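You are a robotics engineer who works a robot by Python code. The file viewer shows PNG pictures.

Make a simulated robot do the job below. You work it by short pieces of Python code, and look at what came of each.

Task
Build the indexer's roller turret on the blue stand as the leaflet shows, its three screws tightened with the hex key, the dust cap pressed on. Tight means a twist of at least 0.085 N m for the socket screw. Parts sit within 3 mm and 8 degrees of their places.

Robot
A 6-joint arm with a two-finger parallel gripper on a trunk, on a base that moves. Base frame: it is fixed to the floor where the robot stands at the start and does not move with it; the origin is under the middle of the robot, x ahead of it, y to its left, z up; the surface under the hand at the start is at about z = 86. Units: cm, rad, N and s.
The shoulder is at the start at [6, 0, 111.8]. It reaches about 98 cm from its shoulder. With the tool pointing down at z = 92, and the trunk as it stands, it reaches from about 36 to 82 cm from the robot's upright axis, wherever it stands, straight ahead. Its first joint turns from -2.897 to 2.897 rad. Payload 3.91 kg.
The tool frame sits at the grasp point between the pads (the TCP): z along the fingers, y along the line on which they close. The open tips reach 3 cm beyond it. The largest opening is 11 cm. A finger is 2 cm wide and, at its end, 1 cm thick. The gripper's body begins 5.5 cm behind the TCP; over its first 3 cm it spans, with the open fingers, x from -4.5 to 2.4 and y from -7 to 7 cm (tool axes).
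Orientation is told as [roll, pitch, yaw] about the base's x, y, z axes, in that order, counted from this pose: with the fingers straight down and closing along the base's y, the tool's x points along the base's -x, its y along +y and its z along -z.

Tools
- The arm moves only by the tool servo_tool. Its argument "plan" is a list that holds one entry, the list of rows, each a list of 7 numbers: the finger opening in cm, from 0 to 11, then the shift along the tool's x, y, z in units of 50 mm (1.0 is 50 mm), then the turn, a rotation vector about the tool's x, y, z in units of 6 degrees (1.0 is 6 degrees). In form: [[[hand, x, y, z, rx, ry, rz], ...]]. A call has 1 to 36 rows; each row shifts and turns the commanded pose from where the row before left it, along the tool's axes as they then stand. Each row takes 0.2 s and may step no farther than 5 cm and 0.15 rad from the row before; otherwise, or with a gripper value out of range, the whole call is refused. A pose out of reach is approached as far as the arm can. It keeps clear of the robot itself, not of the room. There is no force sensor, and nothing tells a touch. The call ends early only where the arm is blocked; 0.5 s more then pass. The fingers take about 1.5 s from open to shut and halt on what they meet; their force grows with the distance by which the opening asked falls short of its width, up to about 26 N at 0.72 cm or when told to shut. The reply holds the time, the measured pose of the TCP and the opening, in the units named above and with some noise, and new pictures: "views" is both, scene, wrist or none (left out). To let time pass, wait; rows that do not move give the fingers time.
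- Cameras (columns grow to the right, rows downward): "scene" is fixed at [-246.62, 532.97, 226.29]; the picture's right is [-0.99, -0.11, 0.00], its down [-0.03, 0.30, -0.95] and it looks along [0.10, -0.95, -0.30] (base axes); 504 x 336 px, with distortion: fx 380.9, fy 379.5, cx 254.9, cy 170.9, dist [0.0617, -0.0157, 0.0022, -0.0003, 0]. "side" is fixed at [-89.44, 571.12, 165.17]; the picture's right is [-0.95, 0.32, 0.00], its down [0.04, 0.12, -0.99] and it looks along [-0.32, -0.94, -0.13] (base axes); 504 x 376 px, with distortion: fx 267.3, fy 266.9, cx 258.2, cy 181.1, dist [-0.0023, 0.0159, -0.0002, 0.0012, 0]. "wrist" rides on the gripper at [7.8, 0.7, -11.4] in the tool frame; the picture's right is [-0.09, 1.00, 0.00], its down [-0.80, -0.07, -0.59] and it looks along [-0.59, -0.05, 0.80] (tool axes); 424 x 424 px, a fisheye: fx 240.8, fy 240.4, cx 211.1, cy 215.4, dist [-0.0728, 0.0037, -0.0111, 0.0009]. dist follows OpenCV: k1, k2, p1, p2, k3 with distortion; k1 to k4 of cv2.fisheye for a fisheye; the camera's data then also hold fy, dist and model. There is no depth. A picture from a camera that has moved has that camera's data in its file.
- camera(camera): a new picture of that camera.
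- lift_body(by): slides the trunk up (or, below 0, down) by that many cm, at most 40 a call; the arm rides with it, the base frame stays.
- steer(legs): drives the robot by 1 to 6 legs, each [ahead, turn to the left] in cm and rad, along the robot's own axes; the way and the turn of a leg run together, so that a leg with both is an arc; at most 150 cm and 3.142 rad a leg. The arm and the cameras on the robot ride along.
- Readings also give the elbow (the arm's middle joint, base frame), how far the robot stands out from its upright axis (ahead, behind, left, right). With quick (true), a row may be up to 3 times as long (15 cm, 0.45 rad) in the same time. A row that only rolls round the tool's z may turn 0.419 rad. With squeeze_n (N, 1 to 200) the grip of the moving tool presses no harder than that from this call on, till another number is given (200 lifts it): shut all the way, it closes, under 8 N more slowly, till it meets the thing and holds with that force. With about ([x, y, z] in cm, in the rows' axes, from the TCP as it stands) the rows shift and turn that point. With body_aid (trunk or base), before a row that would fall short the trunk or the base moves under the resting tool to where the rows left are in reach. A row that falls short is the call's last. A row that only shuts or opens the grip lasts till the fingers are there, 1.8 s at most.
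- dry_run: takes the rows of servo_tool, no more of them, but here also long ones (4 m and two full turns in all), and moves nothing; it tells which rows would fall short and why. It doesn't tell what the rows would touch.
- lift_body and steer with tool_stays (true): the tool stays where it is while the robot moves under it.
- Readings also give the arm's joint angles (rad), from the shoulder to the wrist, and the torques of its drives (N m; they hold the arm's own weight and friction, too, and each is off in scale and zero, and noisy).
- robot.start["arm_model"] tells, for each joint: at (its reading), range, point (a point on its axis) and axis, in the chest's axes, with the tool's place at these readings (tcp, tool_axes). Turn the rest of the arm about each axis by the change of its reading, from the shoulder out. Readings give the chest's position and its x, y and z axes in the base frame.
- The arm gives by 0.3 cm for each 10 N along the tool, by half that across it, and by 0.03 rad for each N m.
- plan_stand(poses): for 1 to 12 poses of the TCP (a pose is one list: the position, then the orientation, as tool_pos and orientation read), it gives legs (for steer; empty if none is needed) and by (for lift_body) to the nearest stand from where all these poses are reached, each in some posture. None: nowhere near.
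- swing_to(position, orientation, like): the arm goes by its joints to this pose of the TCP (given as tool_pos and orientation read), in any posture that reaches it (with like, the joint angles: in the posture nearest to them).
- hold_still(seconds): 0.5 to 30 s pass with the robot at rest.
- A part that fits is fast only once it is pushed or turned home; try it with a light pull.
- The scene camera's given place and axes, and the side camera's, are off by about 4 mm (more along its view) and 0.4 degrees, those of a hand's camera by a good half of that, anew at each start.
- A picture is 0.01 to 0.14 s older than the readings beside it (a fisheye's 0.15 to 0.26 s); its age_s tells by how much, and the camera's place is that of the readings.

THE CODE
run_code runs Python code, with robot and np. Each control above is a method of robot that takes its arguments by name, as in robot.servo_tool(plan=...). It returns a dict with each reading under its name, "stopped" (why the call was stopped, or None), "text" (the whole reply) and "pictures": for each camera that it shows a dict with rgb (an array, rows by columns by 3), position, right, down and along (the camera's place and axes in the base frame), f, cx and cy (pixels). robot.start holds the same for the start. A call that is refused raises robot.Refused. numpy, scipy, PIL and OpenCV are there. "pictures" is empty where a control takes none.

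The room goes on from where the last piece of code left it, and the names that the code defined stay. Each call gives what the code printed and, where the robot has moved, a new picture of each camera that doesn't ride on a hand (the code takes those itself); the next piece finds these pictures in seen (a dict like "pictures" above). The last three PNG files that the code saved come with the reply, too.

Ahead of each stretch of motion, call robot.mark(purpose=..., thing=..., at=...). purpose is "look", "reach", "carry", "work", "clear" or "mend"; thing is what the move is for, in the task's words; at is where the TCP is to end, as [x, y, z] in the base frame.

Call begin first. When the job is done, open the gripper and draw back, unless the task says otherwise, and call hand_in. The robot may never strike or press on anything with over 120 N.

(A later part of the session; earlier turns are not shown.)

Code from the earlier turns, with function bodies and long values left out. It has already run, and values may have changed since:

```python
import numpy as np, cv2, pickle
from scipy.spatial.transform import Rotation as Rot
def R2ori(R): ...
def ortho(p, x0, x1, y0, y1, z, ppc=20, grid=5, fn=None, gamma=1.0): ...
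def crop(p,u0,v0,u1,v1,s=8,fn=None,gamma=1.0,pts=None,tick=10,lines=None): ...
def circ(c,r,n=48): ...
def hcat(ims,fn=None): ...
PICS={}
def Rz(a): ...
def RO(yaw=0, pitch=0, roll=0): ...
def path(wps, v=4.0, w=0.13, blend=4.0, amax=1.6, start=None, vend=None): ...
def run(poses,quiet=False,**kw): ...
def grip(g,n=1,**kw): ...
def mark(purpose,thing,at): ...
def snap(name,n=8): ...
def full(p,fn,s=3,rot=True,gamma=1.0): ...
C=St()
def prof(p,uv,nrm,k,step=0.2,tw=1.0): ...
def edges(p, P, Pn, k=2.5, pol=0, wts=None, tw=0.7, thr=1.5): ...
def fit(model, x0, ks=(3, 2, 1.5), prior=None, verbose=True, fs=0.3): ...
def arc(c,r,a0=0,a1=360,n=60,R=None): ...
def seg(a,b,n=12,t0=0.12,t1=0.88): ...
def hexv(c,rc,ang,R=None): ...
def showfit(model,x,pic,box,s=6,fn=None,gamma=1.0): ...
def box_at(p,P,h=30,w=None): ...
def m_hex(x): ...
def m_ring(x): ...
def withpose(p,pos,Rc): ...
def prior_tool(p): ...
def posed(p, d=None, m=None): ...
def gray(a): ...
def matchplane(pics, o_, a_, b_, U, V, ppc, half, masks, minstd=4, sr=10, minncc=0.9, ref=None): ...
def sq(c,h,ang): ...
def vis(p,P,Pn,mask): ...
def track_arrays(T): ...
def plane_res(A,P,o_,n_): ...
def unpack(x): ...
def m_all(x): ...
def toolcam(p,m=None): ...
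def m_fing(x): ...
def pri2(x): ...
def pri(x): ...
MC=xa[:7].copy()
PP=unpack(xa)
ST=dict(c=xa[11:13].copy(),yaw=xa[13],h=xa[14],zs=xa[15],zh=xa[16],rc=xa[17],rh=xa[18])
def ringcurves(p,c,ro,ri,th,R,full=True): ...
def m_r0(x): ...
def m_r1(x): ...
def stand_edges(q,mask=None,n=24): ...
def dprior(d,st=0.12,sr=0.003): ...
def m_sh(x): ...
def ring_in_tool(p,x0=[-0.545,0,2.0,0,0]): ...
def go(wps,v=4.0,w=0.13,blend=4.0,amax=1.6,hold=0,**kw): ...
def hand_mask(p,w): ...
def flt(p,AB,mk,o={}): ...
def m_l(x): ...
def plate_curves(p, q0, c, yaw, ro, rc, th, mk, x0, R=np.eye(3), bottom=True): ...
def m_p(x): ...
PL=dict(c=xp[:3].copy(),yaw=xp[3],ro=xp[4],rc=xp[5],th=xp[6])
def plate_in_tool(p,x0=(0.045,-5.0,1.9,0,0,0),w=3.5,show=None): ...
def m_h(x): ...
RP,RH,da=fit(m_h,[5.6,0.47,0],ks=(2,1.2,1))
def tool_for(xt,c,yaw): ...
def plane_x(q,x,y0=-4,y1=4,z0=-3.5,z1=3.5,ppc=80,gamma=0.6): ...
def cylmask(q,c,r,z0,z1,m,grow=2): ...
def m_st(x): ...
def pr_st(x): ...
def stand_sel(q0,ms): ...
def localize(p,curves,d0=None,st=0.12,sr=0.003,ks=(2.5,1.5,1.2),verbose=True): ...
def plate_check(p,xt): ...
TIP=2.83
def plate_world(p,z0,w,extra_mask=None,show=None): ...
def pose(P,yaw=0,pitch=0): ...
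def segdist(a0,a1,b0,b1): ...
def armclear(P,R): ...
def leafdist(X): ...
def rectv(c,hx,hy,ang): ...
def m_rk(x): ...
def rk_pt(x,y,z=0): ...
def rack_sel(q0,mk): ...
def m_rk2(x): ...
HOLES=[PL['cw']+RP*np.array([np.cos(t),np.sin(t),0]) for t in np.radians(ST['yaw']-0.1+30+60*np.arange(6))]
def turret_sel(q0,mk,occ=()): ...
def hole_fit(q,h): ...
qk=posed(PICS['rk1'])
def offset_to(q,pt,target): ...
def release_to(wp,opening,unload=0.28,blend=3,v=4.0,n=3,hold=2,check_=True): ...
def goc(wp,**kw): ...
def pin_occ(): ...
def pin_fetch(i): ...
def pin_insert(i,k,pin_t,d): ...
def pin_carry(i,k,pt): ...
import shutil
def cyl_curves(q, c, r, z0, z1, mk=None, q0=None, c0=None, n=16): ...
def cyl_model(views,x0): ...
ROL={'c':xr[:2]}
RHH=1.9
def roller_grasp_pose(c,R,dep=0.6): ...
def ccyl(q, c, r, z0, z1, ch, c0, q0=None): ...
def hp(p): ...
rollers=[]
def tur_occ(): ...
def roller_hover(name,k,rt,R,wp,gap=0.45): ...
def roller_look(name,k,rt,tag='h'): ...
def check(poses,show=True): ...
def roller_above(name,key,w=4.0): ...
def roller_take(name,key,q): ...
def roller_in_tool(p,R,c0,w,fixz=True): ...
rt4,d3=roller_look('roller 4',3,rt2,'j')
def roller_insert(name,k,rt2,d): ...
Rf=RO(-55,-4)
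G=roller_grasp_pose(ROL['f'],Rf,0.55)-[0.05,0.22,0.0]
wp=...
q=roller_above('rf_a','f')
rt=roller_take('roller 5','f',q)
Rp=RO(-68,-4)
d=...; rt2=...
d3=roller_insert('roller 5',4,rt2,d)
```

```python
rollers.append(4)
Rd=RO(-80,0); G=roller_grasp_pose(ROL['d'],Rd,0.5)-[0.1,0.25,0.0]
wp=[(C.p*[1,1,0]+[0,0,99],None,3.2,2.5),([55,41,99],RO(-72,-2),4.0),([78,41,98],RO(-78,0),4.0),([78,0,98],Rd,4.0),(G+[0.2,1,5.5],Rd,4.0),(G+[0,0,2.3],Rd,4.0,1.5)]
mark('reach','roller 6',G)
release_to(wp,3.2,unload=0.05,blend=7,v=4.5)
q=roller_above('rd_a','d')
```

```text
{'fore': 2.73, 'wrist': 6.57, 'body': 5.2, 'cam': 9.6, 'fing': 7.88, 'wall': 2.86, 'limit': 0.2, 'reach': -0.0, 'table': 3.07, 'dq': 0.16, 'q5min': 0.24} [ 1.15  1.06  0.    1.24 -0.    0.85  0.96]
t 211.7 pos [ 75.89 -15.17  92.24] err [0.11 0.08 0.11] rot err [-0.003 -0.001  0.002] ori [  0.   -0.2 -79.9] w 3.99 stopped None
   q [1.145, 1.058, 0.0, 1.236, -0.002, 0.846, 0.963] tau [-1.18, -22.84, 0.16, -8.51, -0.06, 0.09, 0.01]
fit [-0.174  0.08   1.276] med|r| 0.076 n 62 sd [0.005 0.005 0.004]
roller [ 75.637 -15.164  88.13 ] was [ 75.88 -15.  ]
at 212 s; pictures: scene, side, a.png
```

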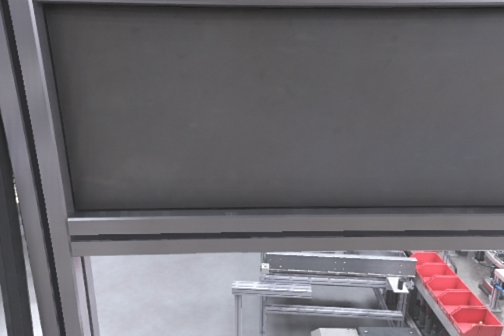

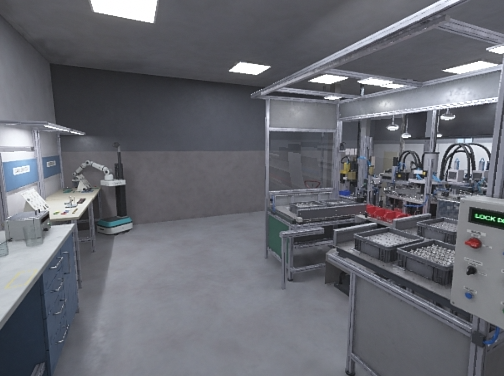

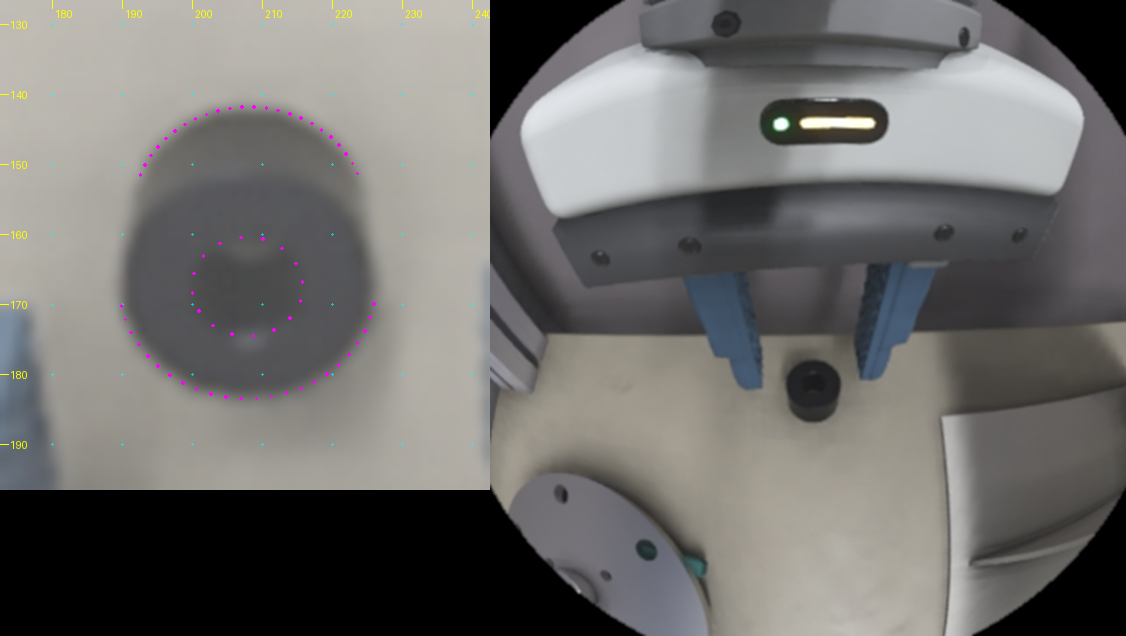

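```python
rt=roller_take('roller 6','d',q)
OFF_S=np.array([0.12,0.27,0.06]); Rp=RO(-76,0)
def roller_look(name,k,rt,tag='h'):
    p=snap(name+tag,8); d0=np.r_[OFF_S-(prior_tool(p)[0]-p['cp']),0,0,0]; q0=posed(p,d0); c=q0['tp']+q0['tR']@rt
    q=localize(p,turret_sel(q0,hand_mask(p,2.5),occ=tur_occ()+[(c,1.35,c[2]-RHH,c[2])]),d0=d0,ks=(3.5,2,1.2)); PP[name+tag]=q
    rt2,im=roller_in_tool(p,q['tR'],rt,2.5)
    d=np.r_[HOLES[k][:2],PL['cw'][2]+RHH]-(q['tp']+q['tR']@rt2); print('rt',rt2,'tool-cmd',q['tp']-p['cp'],'to go',d)
    hcat([im,crop(q,60,30,360,260,3,gamma=0.8,pts=np.concatenate([c[0] for c in q['curves']]+[circ(h+[0,0,2.55],.5,10) for h in HOLES]),tick=0)],'a.png')
    return rt2,d
rt2,d=roller_hover('roller 6',1,rt,Rp,[(C.p+[0,0.2,3],None,0,2),([77,-8,97],None,0),([78,10,98],None,0),([77,43,99],Rp,0),([56,45,100],Rp,0)])
```

```text
t 212.8 pos [ 75.77 -15.15  89.88] err [0.166 0.015 0.117] rot err [-0.002 -0.     0.002] ori [  0.   -0.1 -79.9] w 3.99 stopped None
   q [1.143, 1.096, 0.0, 1.23, -0.002, 0.813, 0.965] tau [-0.92, -23.23, 0.78, -9.17, 0.02, 0.15, -0.02]
t 213.6 pos [ 75.78 -15.15  89.87] err [0.176 0.015 0.107] rot err [-0.003 -0.001  0.002] ori [  0.   -0.2 -79.9] w 2.49 stopped None
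   q [1.143, 1.096, 0.0, 1.23, -0.002, 0.813, 0.965] tau [-1.2, -22.48, 0.57, -8.89, -0.11, 0.28, -0.06]
fit [ 0.006 -0.069  1.287] med|r| 0.096 n 56 sd [0.006 0.005 0.004]
rt [-0.065 -0.006  1.666] -> [ 0.001 -0.     1.548]
{'fore': 1.9, 'wrist': 6.43, 'body': 7.31, 'cam': 10.14, 'fing': 16.57, 'wall': 3.04, 'limit': 0.4, 'reach': -0.0, 'table': 1.8, 'dq': 0.15, 'q5min': 0.43} [-0.13  0.55  0.    2.17  0.    0.43  2.17]
t 219.7 pos [43.66 45.08 97.53] err [ 0.079  0.065 -0.038] rot err [-0.003  0.     0.003] ori [ -0.1  -0.2 -75.8] w 2.49 stopped None
   q [-0.133, 0.553, 0.0, 2.159, -0.007, 0.431, 2.175] tau [-1.19, -14.66, -0.04, -6.69, -0.03, 0.21, -0.05]
fit [ 0.109  0.222  0.064 -0.    -0.007  0.   ] med|r| 0.069 n 54 sd [0.043 0.02  0.018 0.003 0.003 0.002]
fit [0.015 0.    1.259] med|r| 0.096 n 52 sd [0.006 0.005 0.004]
rt [0.005 0.004 1.548] tool-cmd [0.141 0.23  0.028] to go [-0.036  0.041 -3.208]
at 220 s; pictures: scene, side, b.png, a.png
```

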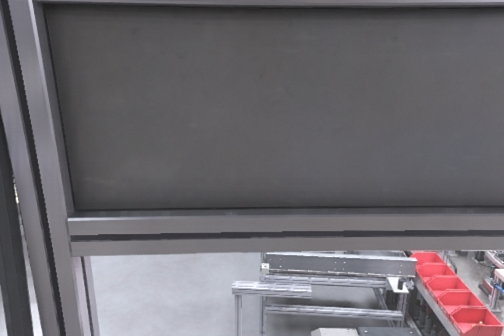

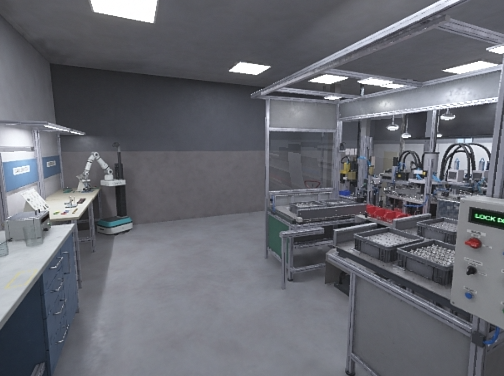

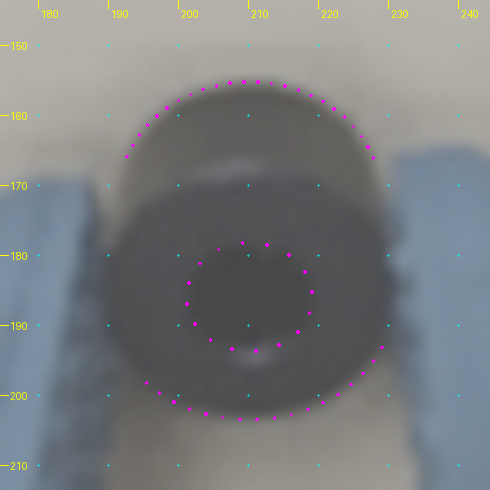

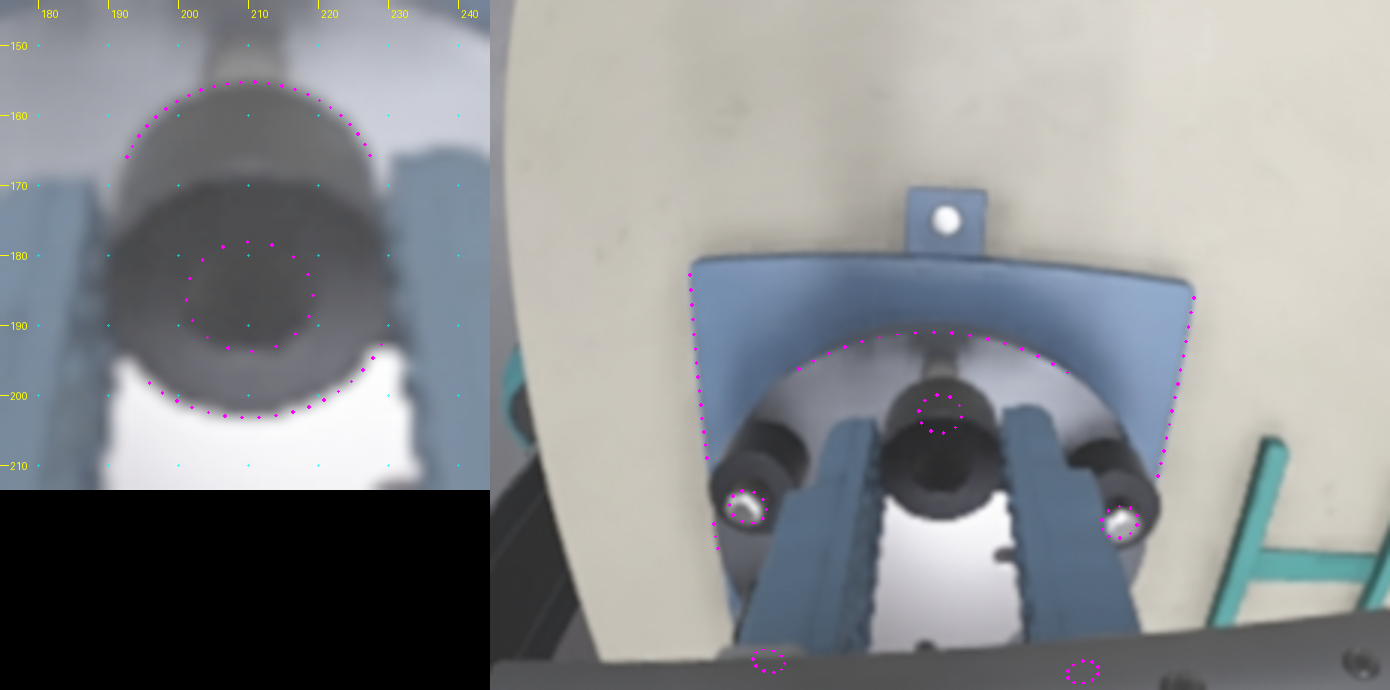

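```python
d3=roller_insert('roller 6',1,rt2,d); rollers.append(1)
qq=[PP['pin5b'],qk,posed(PICS['rd_a'],np.r_[0.1,0.17,0,0,0,0])]
hcat([ortho(q_,77,96,-9,10,88.3,ppc=26,grid=2,gamma=0.7) for q_ in qq],'b.png')
```

```text
t 220.8 pos [43.61 45.33 96.55] err [0.065 0.274 0.032] rot err [-0.003  0.     0.003] ori [ -0.1  -0.2 -75.8] w 2.49 stopped None
   q [-0.136, 0.576, 0.0, 2.157, -0.007, 0.41, 2.178] tau [-1.32, -15.08, -0.08, -5.88, 0.07, 0.26, -0.01]
fit [ 0.121  0.217  0.158 -0.    -0.006 -0.001] med|r| 0.081 n 52 sd [0.043 0.02  0.017 0.003 0.004 0.002]
fit [ 0.014 -0.004  1.268] med|r| 0.181 n 47 sd [0.007 0.006 0.005]
rt [-0.001  0.005  1.548] tool-cmd [0.154 0.291 0.157] to go [-0.013 -0.057 -2.287]
t 221.9 pos [43.69 45.31 94.55] err [0.145 0.254 0.27 ] rot err [-0.003  0.     0.003] ori [ -0.1  -0.2 -75.8] w 2.49 stopped None
   q [-0.136, 0.628, 0.0, 2.152, -0.009, 0.363, 2.178] tau [-1.7, -14.03, 0.41, -5.31, 0.04, 0.06, -0.04]
fit [ 0.101  0.334  0.117 -0.043 -0.012  0.002] med|r| 0.198 n 58 sd [0.039 0.026 0.021 0.005 0.003 0.004]
fit [ 0.028 -0.119  1.273] med|r| 0.149 n 44 sd [0.009 0.006 0.005]
rt [-0.049 -0.003  1.55 ] tool-cmd [0.137 0.425 0.188] to go [-0.009 -0.075 -0.082]
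at 222 s; pictures: scene, side, a.png, b.png
```

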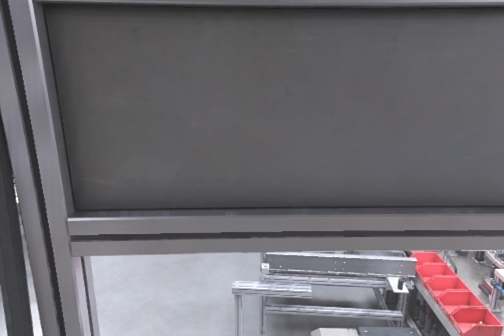

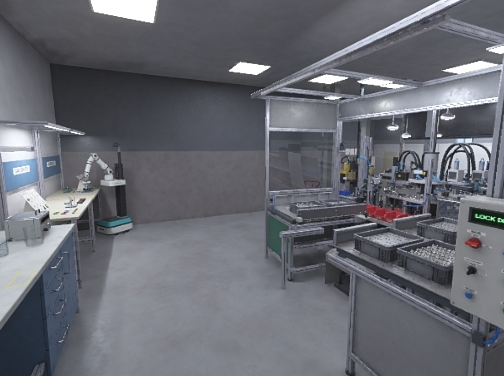

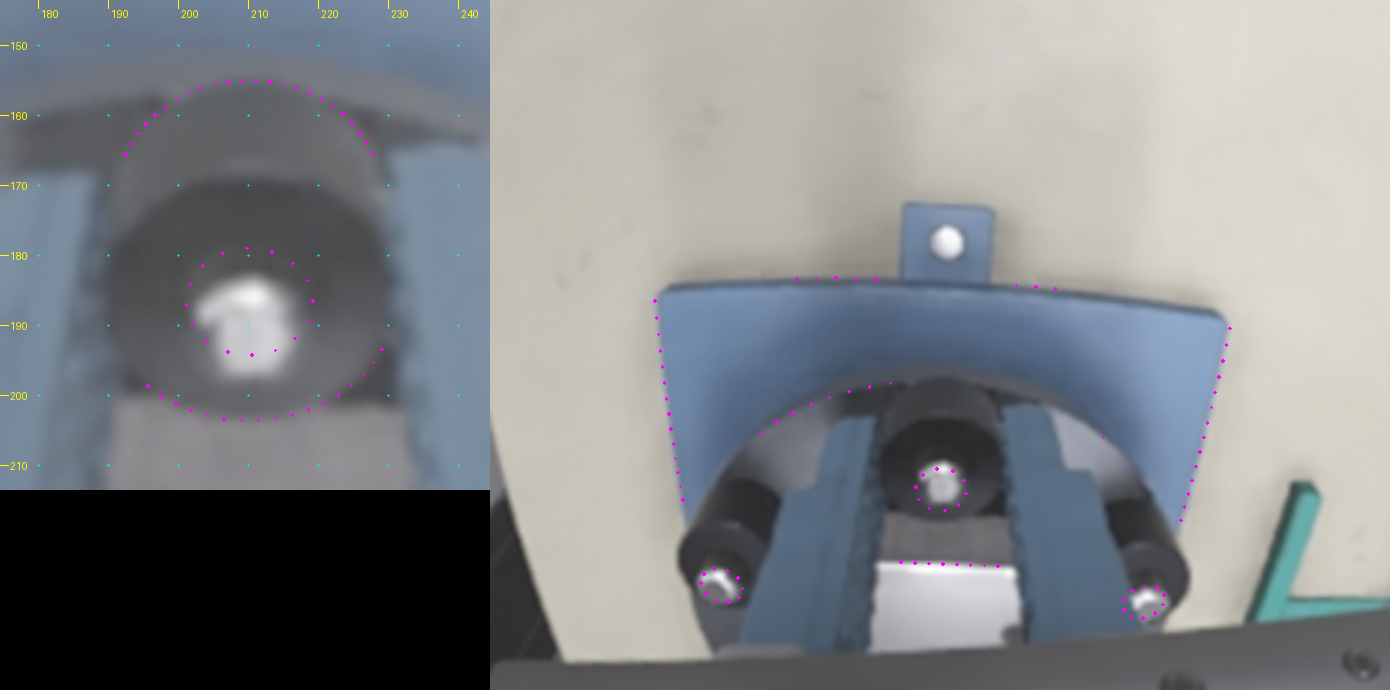

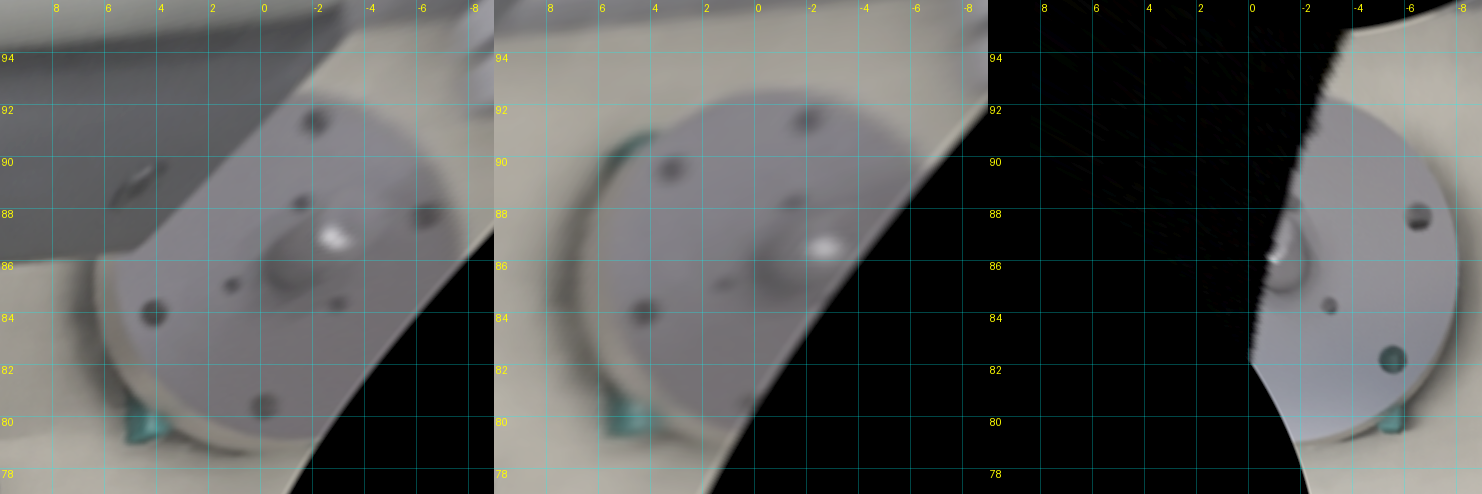

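```python
rows_=[];
keys=['roller 1h','roller 2h','roller 3h','roller 4h','roller 5h','roller 6h','pin0c']
QL=[PP[k] for k in keys]
for i in range(1,6):
    p=PICS['pin%dc'%i]; kk=[2,3,1,4,0,5]
    QL.append(localize(p,turret_sel(posed(p),hand_mask(p,0.9),occ=[(HOLES[k],0.6,90.9,95) for k in kk[:i+1]]),verbose=False))
A_=[];b_=[]
for q_ in QL:
    A_.append(np.c_[np.eye(3),q_['cR']]); b_.append(q_['tp']-q_['cp']); print(np.degrees(R2ori(q_['cR'])).round(0),b_[-1],1000*Rot.from_matrix(q_['cR'].T@q_['tR']).as_rotvec())
A_=np.concatenate(A_+[np.c_[np.zeros((3,3)),np.eye(3)*[0.1,1.0,0.3]]]); b_=np.concatenate(b_+[np.array([0,0.02,0])])
sol=np.linalg.lstsq(A_,b_,rcond=None)[0]; print(sol,np.std(A_@sol-b_))
MC_old=MC.copy(); MC=MC+np.r_[sol[3],sol[4],0,0,0,0,0]; OFFW=sol[:3]+[0,0,-sol[5]]; print(MC,OFFW)
_prior_tool=prior_tool
def prior_tool(p):
    t,R=_prior_tool(p); return t+OFFW-[0.05,0.05,0.02],R
TPc=np.array([85.85,-1.15,88.3]); Rtp=RO(-25,0)
G=TPc+[0,0,0.35+TIP]-OFFW
wp=[(C.p*[1,1,0]+[0,0,99],None,3.2,2.5),([57,44,99],RO(-60,0),3.8),([80,40,99],RO(-40,0),3.8),(G+[-1,6,7],Rtp,3.8),(G+[0,0,4],Rtp,3.8,2)]
mark('reach','top plate',G)
release_to(wp,3.2,unload=0.05,blend=7,v=4.5)
p=snap('tp1',10); q=posed(p); full(p,'a.png'); ortho(q,77,95,-10,8,88.3,ppc=45,grid=1,gamma=0.8,fn='b.png')
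```

```text
[ -0. -25.  30.] [0.086 0.129 0.015] [ 2.949 -7.984 -2.989]
[ 0.  0. -8.] [ 0.021  0.191 -0.003] [ 1.432 -0.991  0.215]
[  0.   0. -14.] [0.03  0.207 0.11 ] [ 3.557 -0.759  3.115]
[ 0.  6. 22.] [ 0.044 -0.003  0.024] [ 6.732 -0.388  3.114]
[  0.   4. -68.] [0.091 0.241 0.091] [ 0.324 -2.799 -2.644]
[  0.   0. -76.] [0.141 0.23  0.028] [-6.67  -5.263 -2.062]
[0. 0. 6.] [-0.016  0.126  0.166] [ 0.571 -0.838  4.193]
[0. 0. 6.] [ 0.054 -0.012  0.09 ] [ 0.741 -3.745 -0.8  ]
[0. 0. 6.] [0.07  0.036 0.038] [ 1.539 -1.231  2.515]
[0. 0. 6.] [0.082 0.073 0.106] [ 0.104 -5.983  2.447]
[0. 0. 6.] [0.077 0.061 0.133] [-1.339 -1.949  1.972]
[0. 0. 6.] [0.071 0.087 0.058] [-0.788 -1.418  1.371]
[ 0.178  0.109  0.166  0.137 -0.007  0.093] 0.04308723092969903
[-0.561 -0.049  0.24  -0.    -0.    -0.001 -0.002] [0.178 0.109 0.073]
{'fore': 7.88, 'wrist': 11.03, 'body': 7.66, 'cam': 11.37, 'fing': 14.17, 'wall': 4.52, 'limit': 0.4, 'reach': -0.0, 'table': 6.3, 'dq': 0.16, 'q5min': 0.38} [ 0.91  1.15  0.    0.94 -0.    1.05  0.24]
t 228.1 pos [85.76 -0.89 95.44] err [0.088 0.369 0.033] rot err [-0.004 -0.001 -0.003] ori [ -0.2  -0.1 -25.2] w 3.82 stopped None
   q [0.906, 1.147, 0.0, 0.942, -0.005, 1.051, 0.248] tau [-1.44, -23.85, 0.06, -9.95, -0.02, 0.13, -0.05]
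at 228 s; pictures: scene, side, a.png, b.png
```

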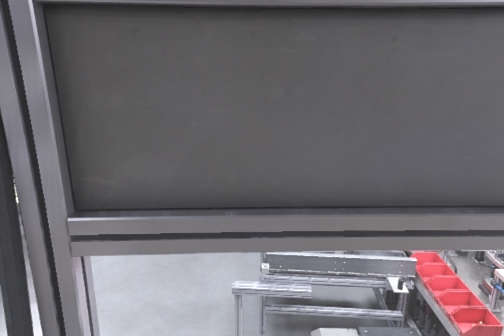

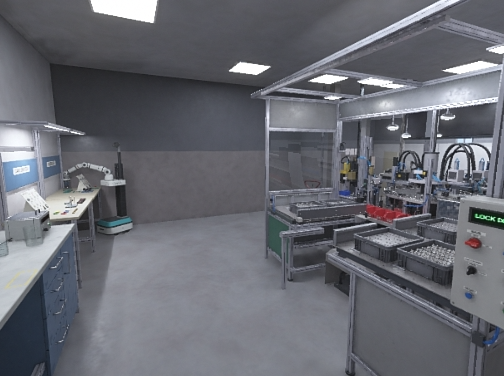

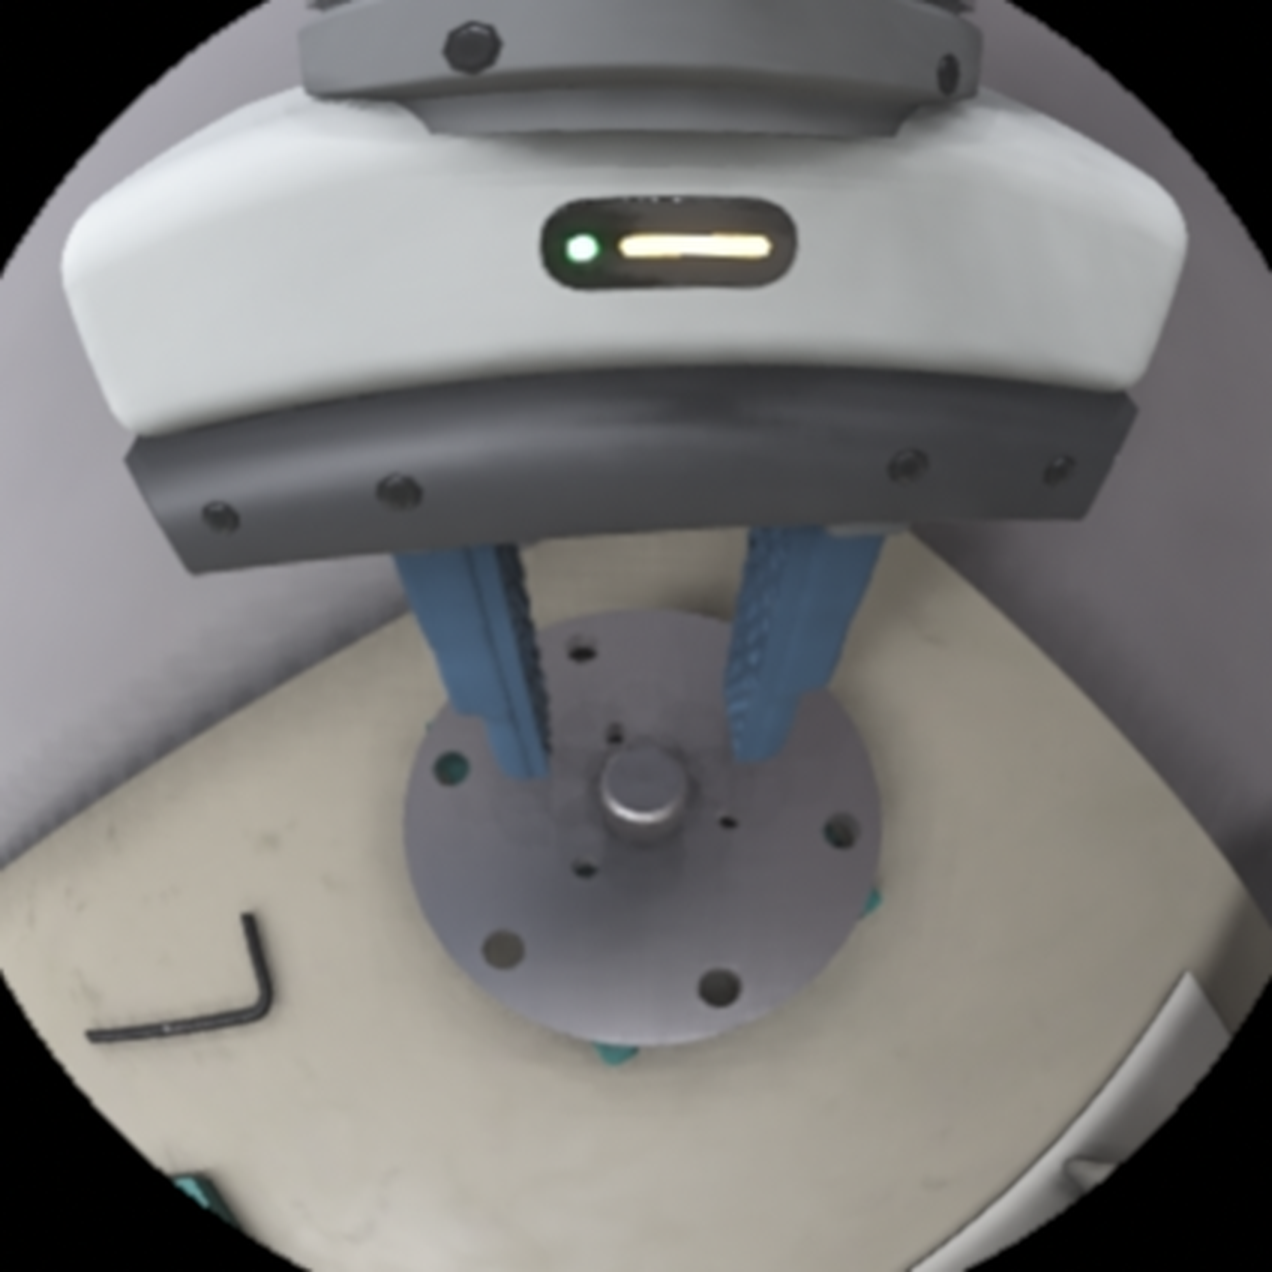

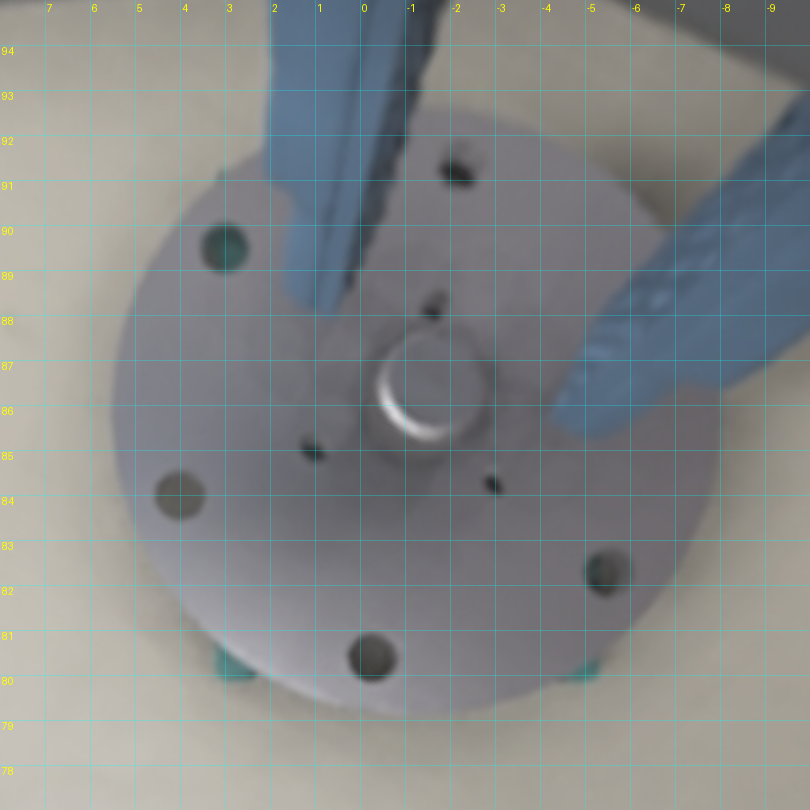

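```python
TP=dict(ro=6.77,rp=RP,rh=0.56,th=0.8)
def top_curves(q0,c0,yaw0,mk,R0_=np.eye(3),boss=1.75):
    # local curves (plate frame, pin holes at 0,60,...) that are visible
    Rl=R0_@Rz(np.radians(yaw0)); cam=q0['position']; out=[]
    mk=cylmask(q0,c0,1.25,c0[2],c0[2]+boss,mk,1) if np.allclose(R0_,np.eye(3)) else mk
    A,B=arc([0,0,0],TP['ro'],0,360,90); W=A@Rl.T+c0; f=((cam-W)*(W-c0)).sum(1)/TP['ro']/np.linalg.norm(cam-W,axis=1)
    ok=vis(q0,W,None,mk)&((f<0.03)|(f>0.25)); out.append((A[ok],B[ok],dict(thr=2)))
    for k in range(6):
        t=np.radians(60*k); A,B=arc(TP['rp']*np.array([np.cos(t),np.sin(t),0]),TP['rh'],0,360,16)
        if vis(q0,A@Rl.T+c0,None,mk).all(): out.append((A,B,dict(thr=3)))
    return out
def top_fit(q,c0,yaw0,mk,tilt_sd=0.01,ks=(3.5,2,1.2),show=None):
    c0=np.array(c0,float); loc=top_curves(q,c0,yaw0,mk)
    def m(x):
        R=Rot.from_rotvec([x[4],x[5],0]).as_matrix()@Rz(np.radians(x[3])); return [(q,A@R.T+x[:3],B@R.T+x[:3],o_) for A,B,o_ in loc]
    x=fit(m,np.r_[c0,yaw0,0,0],ks=ks,prior=lambda x:0.3*x[4:6]/tilt_sd)
    if show: crop(q,85,55,335,260,5,show,pts=np.concatenate([m_[1] for m_ in m(x)]),gamma=0.8)
    return x
mk=hand_mask(p,3.8); loc=top_curves(q,np.array([85.9,-1.22,88.3]),-10,mk)
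def m_(x):
    R=Rz(np.radians(x[3])); out=[]
    for j,(A,B,o_) in enumerate(loc):
        if j==0: A,B=A*x[4]/6.77,B*x[4]/6.77
        else: c_=A.mean(0); A,B=c_+(A-c_)*x[5]/0.56,c_+(B-c_)*x[5]/0.56
        out.append((q,A@R.T+x[:3],B@R.T+x[:3],o_))
    return out
x=fit(m_,[85.9,-1.22,88.3,-10,6.77,0.56]); TP['ro'],TP['rh']=x[4:6]; xtp=x
xb=fit(lambda y:[(q,*arc([x[0],x[1],y[0]],y[1],100,220,16),{})],[89.9,1.1]); 
d=np.r_[x[:2],x[2]+0.3+TIP]-q['tp']; print(d)
go([(C.p+d*[1,1,0.3],None,None),(C.p+d,None,None)],v=1.5,amax=0.7,blend=0.7)
grip(0)
p=snap('tp2',6); q=posed(p); x2=top_fit(q,x[:3],x[3],hand_mask(p,2.3)); print('in tool',q['tR'].T@(x2[:3]-q['tp']))
mark('carry','top plate',[44.2,39.7,96.9])
go([(C.p+[0,0,0.9],None,0)],v=0.5,amax=0.4,hold=3)
p=snap('tp3',6); p['contact']=True; q=posed(p); x3=top_fit(q,q['tp']+[0,0,-0.3-TIP],x[3],hand_mask(p,2.3),tilt_sd=0.1,show='a.png'); print('in tool',q['tR'].T@(x3[:3]-q['tp']))
```

```text
fit [ 85.864  -1.259  88.322 -10.191   6.773   0.531] med|r| 0.128 n 141 sd [0.008 0.006 0.02  0.058 0.009 0.004]
fit [89.897  1.114] med|r| 0.12 n 16 sd [0.103 0.032]
[ 0.019 -0.181 -4.036]
t 229.5 pos [85.67 -1.14 91.42] err [-0.021  0.3    0.05 ] rot err [-0.004 -0.001 -0.003] ori [ -0.2  -0.2 -25.2] w 3.82 stopped None
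   q [0.909, 1.21, 0.0, 0.927, -0.005, 1.004, 0.246] tau [-0.35, -24.0, 0.47, -9.59, -0.05, 0.13, -0.1]
t 230.5 pos [85.69 -1.12 91.39] err [-0.001  0.32   0.02 ] rot err [-0.004 -0.001 -0.003] ori [ -0.2  -0.2 -25.2] w 2.11 stopped None
   q [0.909, 1.211, 0.0, 0.925, -0.005, 1.004, 0.246] tau [0.14, -24.6, 0.27, -9.66, 0.01, 0.01, -0.1]
fit [ 85.863  -1.325  88.327 -10.213  -0.      0.004] med|r| 0.106 n 120 sd [0.005 0.005 0.008 0.07  0.003 0.004]
in tool [-0.036  0.004  3.077]
t 232.5 pos [85.81 -1.14 92.31] err [0.119 0.3   0.04 ] rot err [-0.005  0.    -0.003] ori [ -0.3  -0.1 -25.2] w 2.11 stopped None
   q [0.909, 1.194, 0.0, 0.932, -0.005, 1.012, 0.246] tau [-0.99, -29.83, 0.23, -13.68, 0.03, 0.3, -0.06]
fit [ 85.901  -1.164  89.277 -10.28   -0.003   0.002] med|r| 0.125 n 118 sd [0.005 0.005 0.009 0.075 0.003 0.004]
in tool [-0.033  0.005  3.081]
at 232 s; pictures: scene, side, a.png
```

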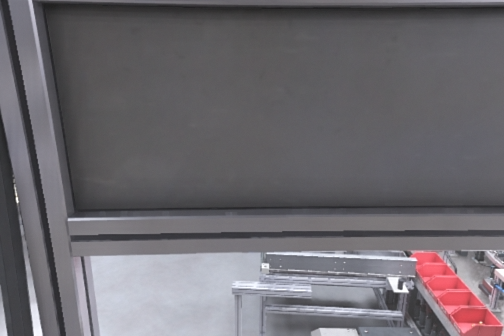

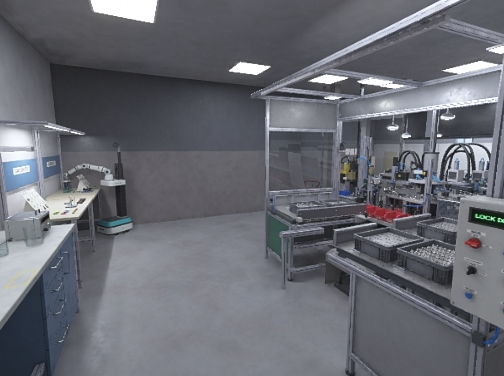

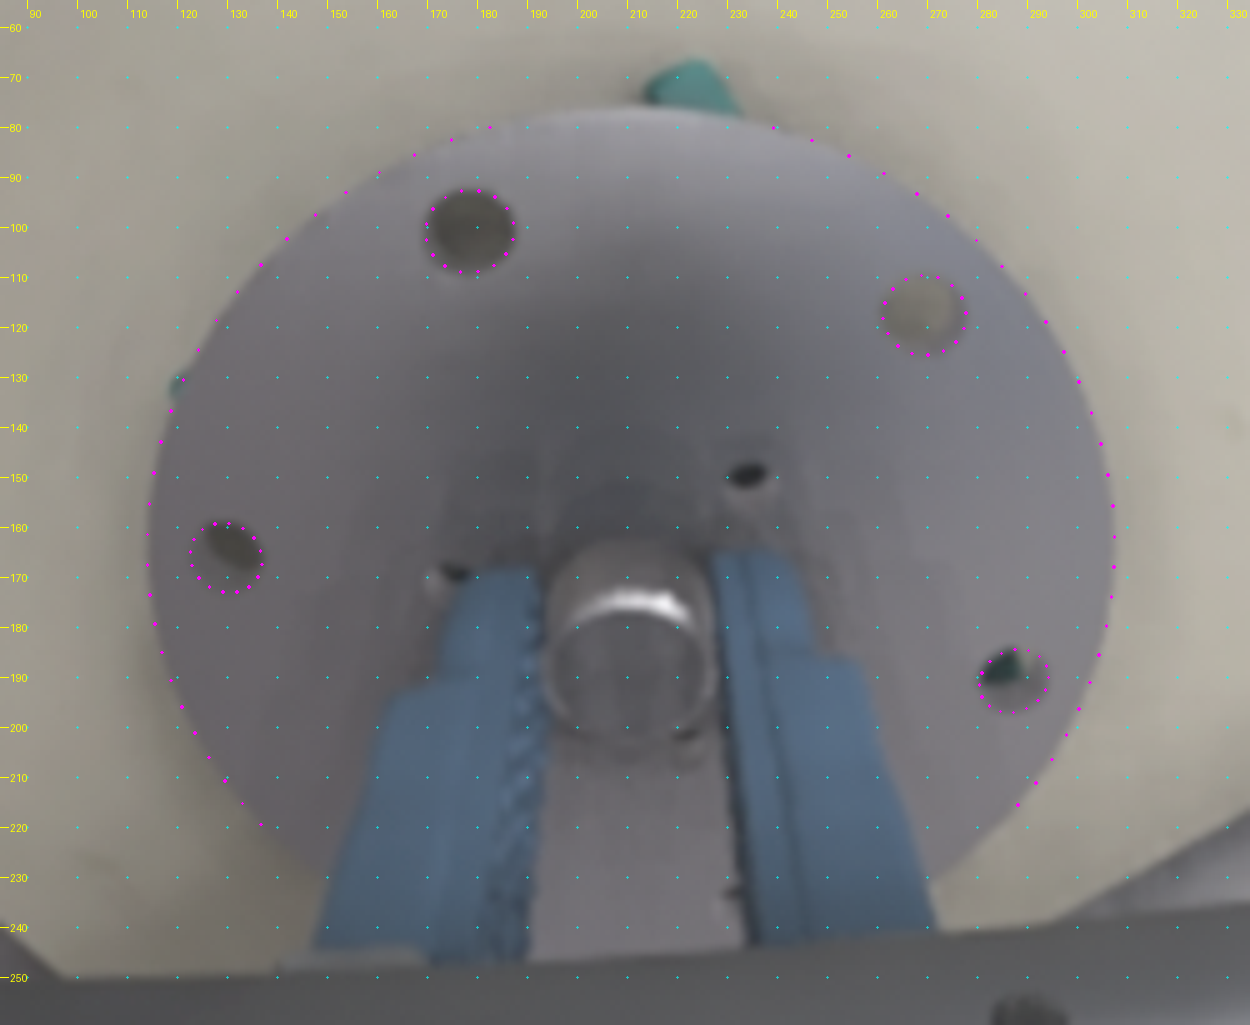

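```python
import inspect
print(C.p, C.g, R2ori(C.R))
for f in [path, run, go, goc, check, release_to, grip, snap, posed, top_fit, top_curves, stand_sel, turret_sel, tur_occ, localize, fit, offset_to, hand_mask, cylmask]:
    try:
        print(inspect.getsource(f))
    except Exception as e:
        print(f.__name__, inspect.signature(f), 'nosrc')
print(TP, ST, PL, HOLES)
print(list(PICS.keys()))
```

```text
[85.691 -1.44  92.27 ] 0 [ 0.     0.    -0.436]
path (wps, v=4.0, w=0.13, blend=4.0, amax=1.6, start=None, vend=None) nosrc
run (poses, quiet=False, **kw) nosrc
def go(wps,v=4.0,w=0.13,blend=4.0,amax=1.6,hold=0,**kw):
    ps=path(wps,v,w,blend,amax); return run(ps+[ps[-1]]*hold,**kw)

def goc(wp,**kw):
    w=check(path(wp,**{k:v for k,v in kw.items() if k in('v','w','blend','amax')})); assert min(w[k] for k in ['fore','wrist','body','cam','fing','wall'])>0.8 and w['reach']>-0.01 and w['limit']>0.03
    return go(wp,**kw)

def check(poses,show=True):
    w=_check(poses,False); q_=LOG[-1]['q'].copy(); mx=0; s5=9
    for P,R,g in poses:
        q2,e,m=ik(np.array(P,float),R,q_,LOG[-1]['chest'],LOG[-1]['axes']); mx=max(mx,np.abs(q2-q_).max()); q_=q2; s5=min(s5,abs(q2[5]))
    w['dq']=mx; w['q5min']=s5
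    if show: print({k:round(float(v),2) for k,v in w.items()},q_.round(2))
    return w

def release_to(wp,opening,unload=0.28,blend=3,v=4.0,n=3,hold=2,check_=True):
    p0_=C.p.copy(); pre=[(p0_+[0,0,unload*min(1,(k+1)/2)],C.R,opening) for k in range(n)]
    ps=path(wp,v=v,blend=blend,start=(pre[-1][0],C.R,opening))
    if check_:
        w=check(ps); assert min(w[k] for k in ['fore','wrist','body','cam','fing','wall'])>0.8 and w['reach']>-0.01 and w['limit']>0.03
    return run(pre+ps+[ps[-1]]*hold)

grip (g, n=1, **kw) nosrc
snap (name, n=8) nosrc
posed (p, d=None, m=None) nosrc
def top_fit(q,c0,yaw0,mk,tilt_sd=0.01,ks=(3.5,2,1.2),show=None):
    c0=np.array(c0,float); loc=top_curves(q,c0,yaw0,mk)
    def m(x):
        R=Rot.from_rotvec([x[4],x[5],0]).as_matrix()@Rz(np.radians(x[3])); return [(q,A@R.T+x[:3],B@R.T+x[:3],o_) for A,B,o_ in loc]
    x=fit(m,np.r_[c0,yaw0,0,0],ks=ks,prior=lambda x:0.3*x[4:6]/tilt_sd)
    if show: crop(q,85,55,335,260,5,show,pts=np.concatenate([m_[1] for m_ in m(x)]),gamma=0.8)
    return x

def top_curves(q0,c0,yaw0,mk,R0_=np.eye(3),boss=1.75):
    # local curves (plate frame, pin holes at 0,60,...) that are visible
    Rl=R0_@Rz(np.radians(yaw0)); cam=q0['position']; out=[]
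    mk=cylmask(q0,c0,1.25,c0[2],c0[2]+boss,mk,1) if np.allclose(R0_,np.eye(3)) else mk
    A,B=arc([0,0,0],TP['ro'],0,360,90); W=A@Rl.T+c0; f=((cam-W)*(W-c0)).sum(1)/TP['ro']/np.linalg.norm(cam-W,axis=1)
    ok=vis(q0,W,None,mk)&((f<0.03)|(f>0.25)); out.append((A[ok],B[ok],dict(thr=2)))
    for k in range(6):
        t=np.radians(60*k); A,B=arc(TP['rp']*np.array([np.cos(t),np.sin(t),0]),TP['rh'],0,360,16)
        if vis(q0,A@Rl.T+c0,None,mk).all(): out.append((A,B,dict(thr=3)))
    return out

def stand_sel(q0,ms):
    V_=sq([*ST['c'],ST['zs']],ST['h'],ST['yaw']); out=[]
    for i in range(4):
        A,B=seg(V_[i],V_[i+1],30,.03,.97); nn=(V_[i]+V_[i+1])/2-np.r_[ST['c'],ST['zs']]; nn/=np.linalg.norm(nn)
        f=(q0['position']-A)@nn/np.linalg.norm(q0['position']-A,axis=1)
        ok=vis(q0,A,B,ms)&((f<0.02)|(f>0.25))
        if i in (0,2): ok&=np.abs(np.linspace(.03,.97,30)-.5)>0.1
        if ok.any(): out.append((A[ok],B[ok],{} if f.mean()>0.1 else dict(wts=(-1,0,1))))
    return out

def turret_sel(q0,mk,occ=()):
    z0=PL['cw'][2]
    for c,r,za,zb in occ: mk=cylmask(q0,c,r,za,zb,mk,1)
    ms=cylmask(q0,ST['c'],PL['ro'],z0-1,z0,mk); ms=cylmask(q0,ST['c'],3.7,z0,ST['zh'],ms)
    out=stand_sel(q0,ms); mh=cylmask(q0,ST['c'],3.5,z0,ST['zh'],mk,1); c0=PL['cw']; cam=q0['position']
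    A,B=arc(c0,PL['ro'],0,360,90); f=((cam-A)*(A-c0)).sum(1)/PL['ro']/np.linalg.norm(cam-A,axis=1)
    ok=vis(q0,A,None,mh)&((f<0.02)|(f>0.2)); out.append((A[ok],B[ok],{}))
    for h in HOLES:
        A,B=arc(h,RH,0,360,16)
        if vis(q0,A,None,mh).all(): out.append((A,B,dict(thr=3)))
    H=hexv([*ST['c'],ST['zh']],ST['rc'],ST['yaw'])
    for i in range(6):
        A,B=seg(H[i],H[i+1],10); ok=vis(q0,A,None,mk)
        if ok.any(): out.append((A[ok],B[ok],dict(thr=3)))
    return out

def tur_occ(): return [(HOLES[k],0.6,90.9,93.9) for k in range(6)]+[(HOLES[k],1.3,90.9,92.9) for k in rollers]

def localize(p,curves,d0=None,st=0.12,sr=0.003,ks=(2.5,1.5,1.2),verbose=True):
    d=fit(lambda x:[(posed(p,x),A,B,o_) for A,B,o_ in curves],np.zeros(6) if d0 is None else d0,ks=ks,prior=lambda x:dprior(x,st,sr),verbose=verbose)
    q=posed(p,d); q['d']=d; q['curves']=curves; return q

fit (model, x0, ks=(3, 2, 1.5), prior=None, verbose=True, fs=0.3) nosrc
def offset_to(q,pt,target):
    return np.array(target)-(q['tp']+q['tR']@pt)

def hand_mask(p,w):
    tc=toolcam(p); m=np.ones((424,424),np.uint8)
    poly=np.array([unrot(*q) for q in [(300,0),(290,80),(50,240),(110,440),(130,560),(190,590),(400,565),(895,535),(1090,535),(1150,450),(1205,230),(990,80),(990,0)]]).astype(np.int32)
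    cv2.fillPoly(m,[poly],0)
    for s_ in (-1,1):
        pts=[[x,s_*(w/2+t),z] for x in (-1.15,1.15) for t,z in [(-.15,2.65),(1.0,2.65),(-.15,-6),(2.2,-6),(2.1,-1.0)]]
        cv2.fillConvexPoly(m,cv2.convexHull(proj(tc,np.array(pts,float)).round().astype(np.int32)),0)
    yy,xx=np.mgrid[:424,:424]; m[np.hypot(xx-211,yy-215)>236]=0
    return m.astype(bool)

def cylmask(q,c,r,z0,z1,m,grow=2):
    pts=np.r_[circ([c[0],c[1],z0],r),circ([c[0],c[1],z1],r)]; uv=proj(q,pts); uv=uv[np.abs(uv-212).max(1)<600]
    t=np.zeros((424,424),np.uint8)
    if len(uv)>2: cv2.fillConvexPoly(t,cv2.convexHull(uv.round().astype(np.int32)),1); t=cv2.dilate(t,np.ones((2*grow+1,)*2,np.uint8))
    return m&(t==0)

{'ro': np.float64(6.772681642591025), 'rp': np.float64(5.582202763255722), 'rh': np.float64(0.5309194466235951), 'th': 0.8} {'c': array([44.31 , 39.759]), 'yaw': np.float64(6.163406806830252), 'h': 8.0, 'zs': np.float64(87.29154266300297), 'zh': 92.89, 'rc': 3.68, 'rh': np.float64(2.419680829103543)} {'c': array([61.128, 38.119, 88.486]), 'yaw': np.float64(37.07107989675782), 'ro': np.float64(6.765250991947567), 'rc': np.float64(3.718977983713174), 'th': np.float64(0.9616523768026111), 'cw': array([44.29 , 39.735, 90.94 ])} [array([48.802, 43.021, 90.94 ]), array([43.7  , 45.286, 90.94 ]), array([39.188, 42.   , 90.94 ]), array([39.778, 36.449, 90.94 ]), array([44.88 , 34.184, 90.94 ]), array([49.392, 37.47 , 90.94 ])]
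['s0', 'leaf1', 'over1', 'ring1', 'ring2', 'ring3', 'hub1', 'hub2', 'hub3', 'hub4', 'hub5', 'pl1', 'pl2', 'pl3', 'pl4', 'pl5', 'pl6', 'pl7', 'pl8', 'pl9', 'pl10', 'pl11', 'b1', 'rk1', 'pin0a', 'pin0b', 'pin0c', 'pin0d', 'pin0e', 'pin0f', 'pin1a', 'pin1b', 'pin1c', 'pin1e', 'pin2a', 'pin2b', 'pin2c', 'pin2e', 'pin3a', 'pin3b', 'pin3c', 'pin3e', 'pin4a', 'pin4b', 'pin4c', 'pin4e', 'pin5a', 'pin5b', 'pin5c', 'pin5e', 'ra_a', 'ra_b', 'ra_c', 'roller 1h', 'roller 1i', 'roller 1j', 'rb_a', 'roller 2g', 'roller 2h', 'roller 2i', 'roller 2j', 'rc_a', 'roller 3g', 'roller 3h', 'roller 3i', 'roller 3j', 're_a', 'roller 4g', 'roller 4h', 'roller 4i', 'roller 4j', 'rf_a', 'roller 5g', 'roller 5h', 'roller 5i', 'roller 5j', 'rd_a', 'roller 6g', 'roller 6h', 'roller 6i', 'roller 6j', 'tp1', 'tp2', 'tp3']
at 232 s; pictures: none, as the robot has not moved
```

```python
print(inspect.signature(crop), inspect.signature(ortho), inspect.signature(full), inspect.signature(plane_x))
full(PICS['leaf1'],'leaf.png')
p=snap('tp4'); full(p,'now.png')
full(PICS['roller 6j'],'r6.png')
```

```text
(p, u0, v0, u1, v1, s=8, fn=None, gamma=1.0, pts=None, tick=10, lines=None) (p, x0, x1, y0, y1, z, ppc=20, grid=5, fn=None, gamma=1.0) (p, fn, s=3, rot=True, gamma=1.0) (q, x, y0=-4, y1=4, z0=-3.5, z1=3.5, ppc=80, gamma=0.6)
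at 232 s; pictures: leaf.png, now.png, r6.png
```

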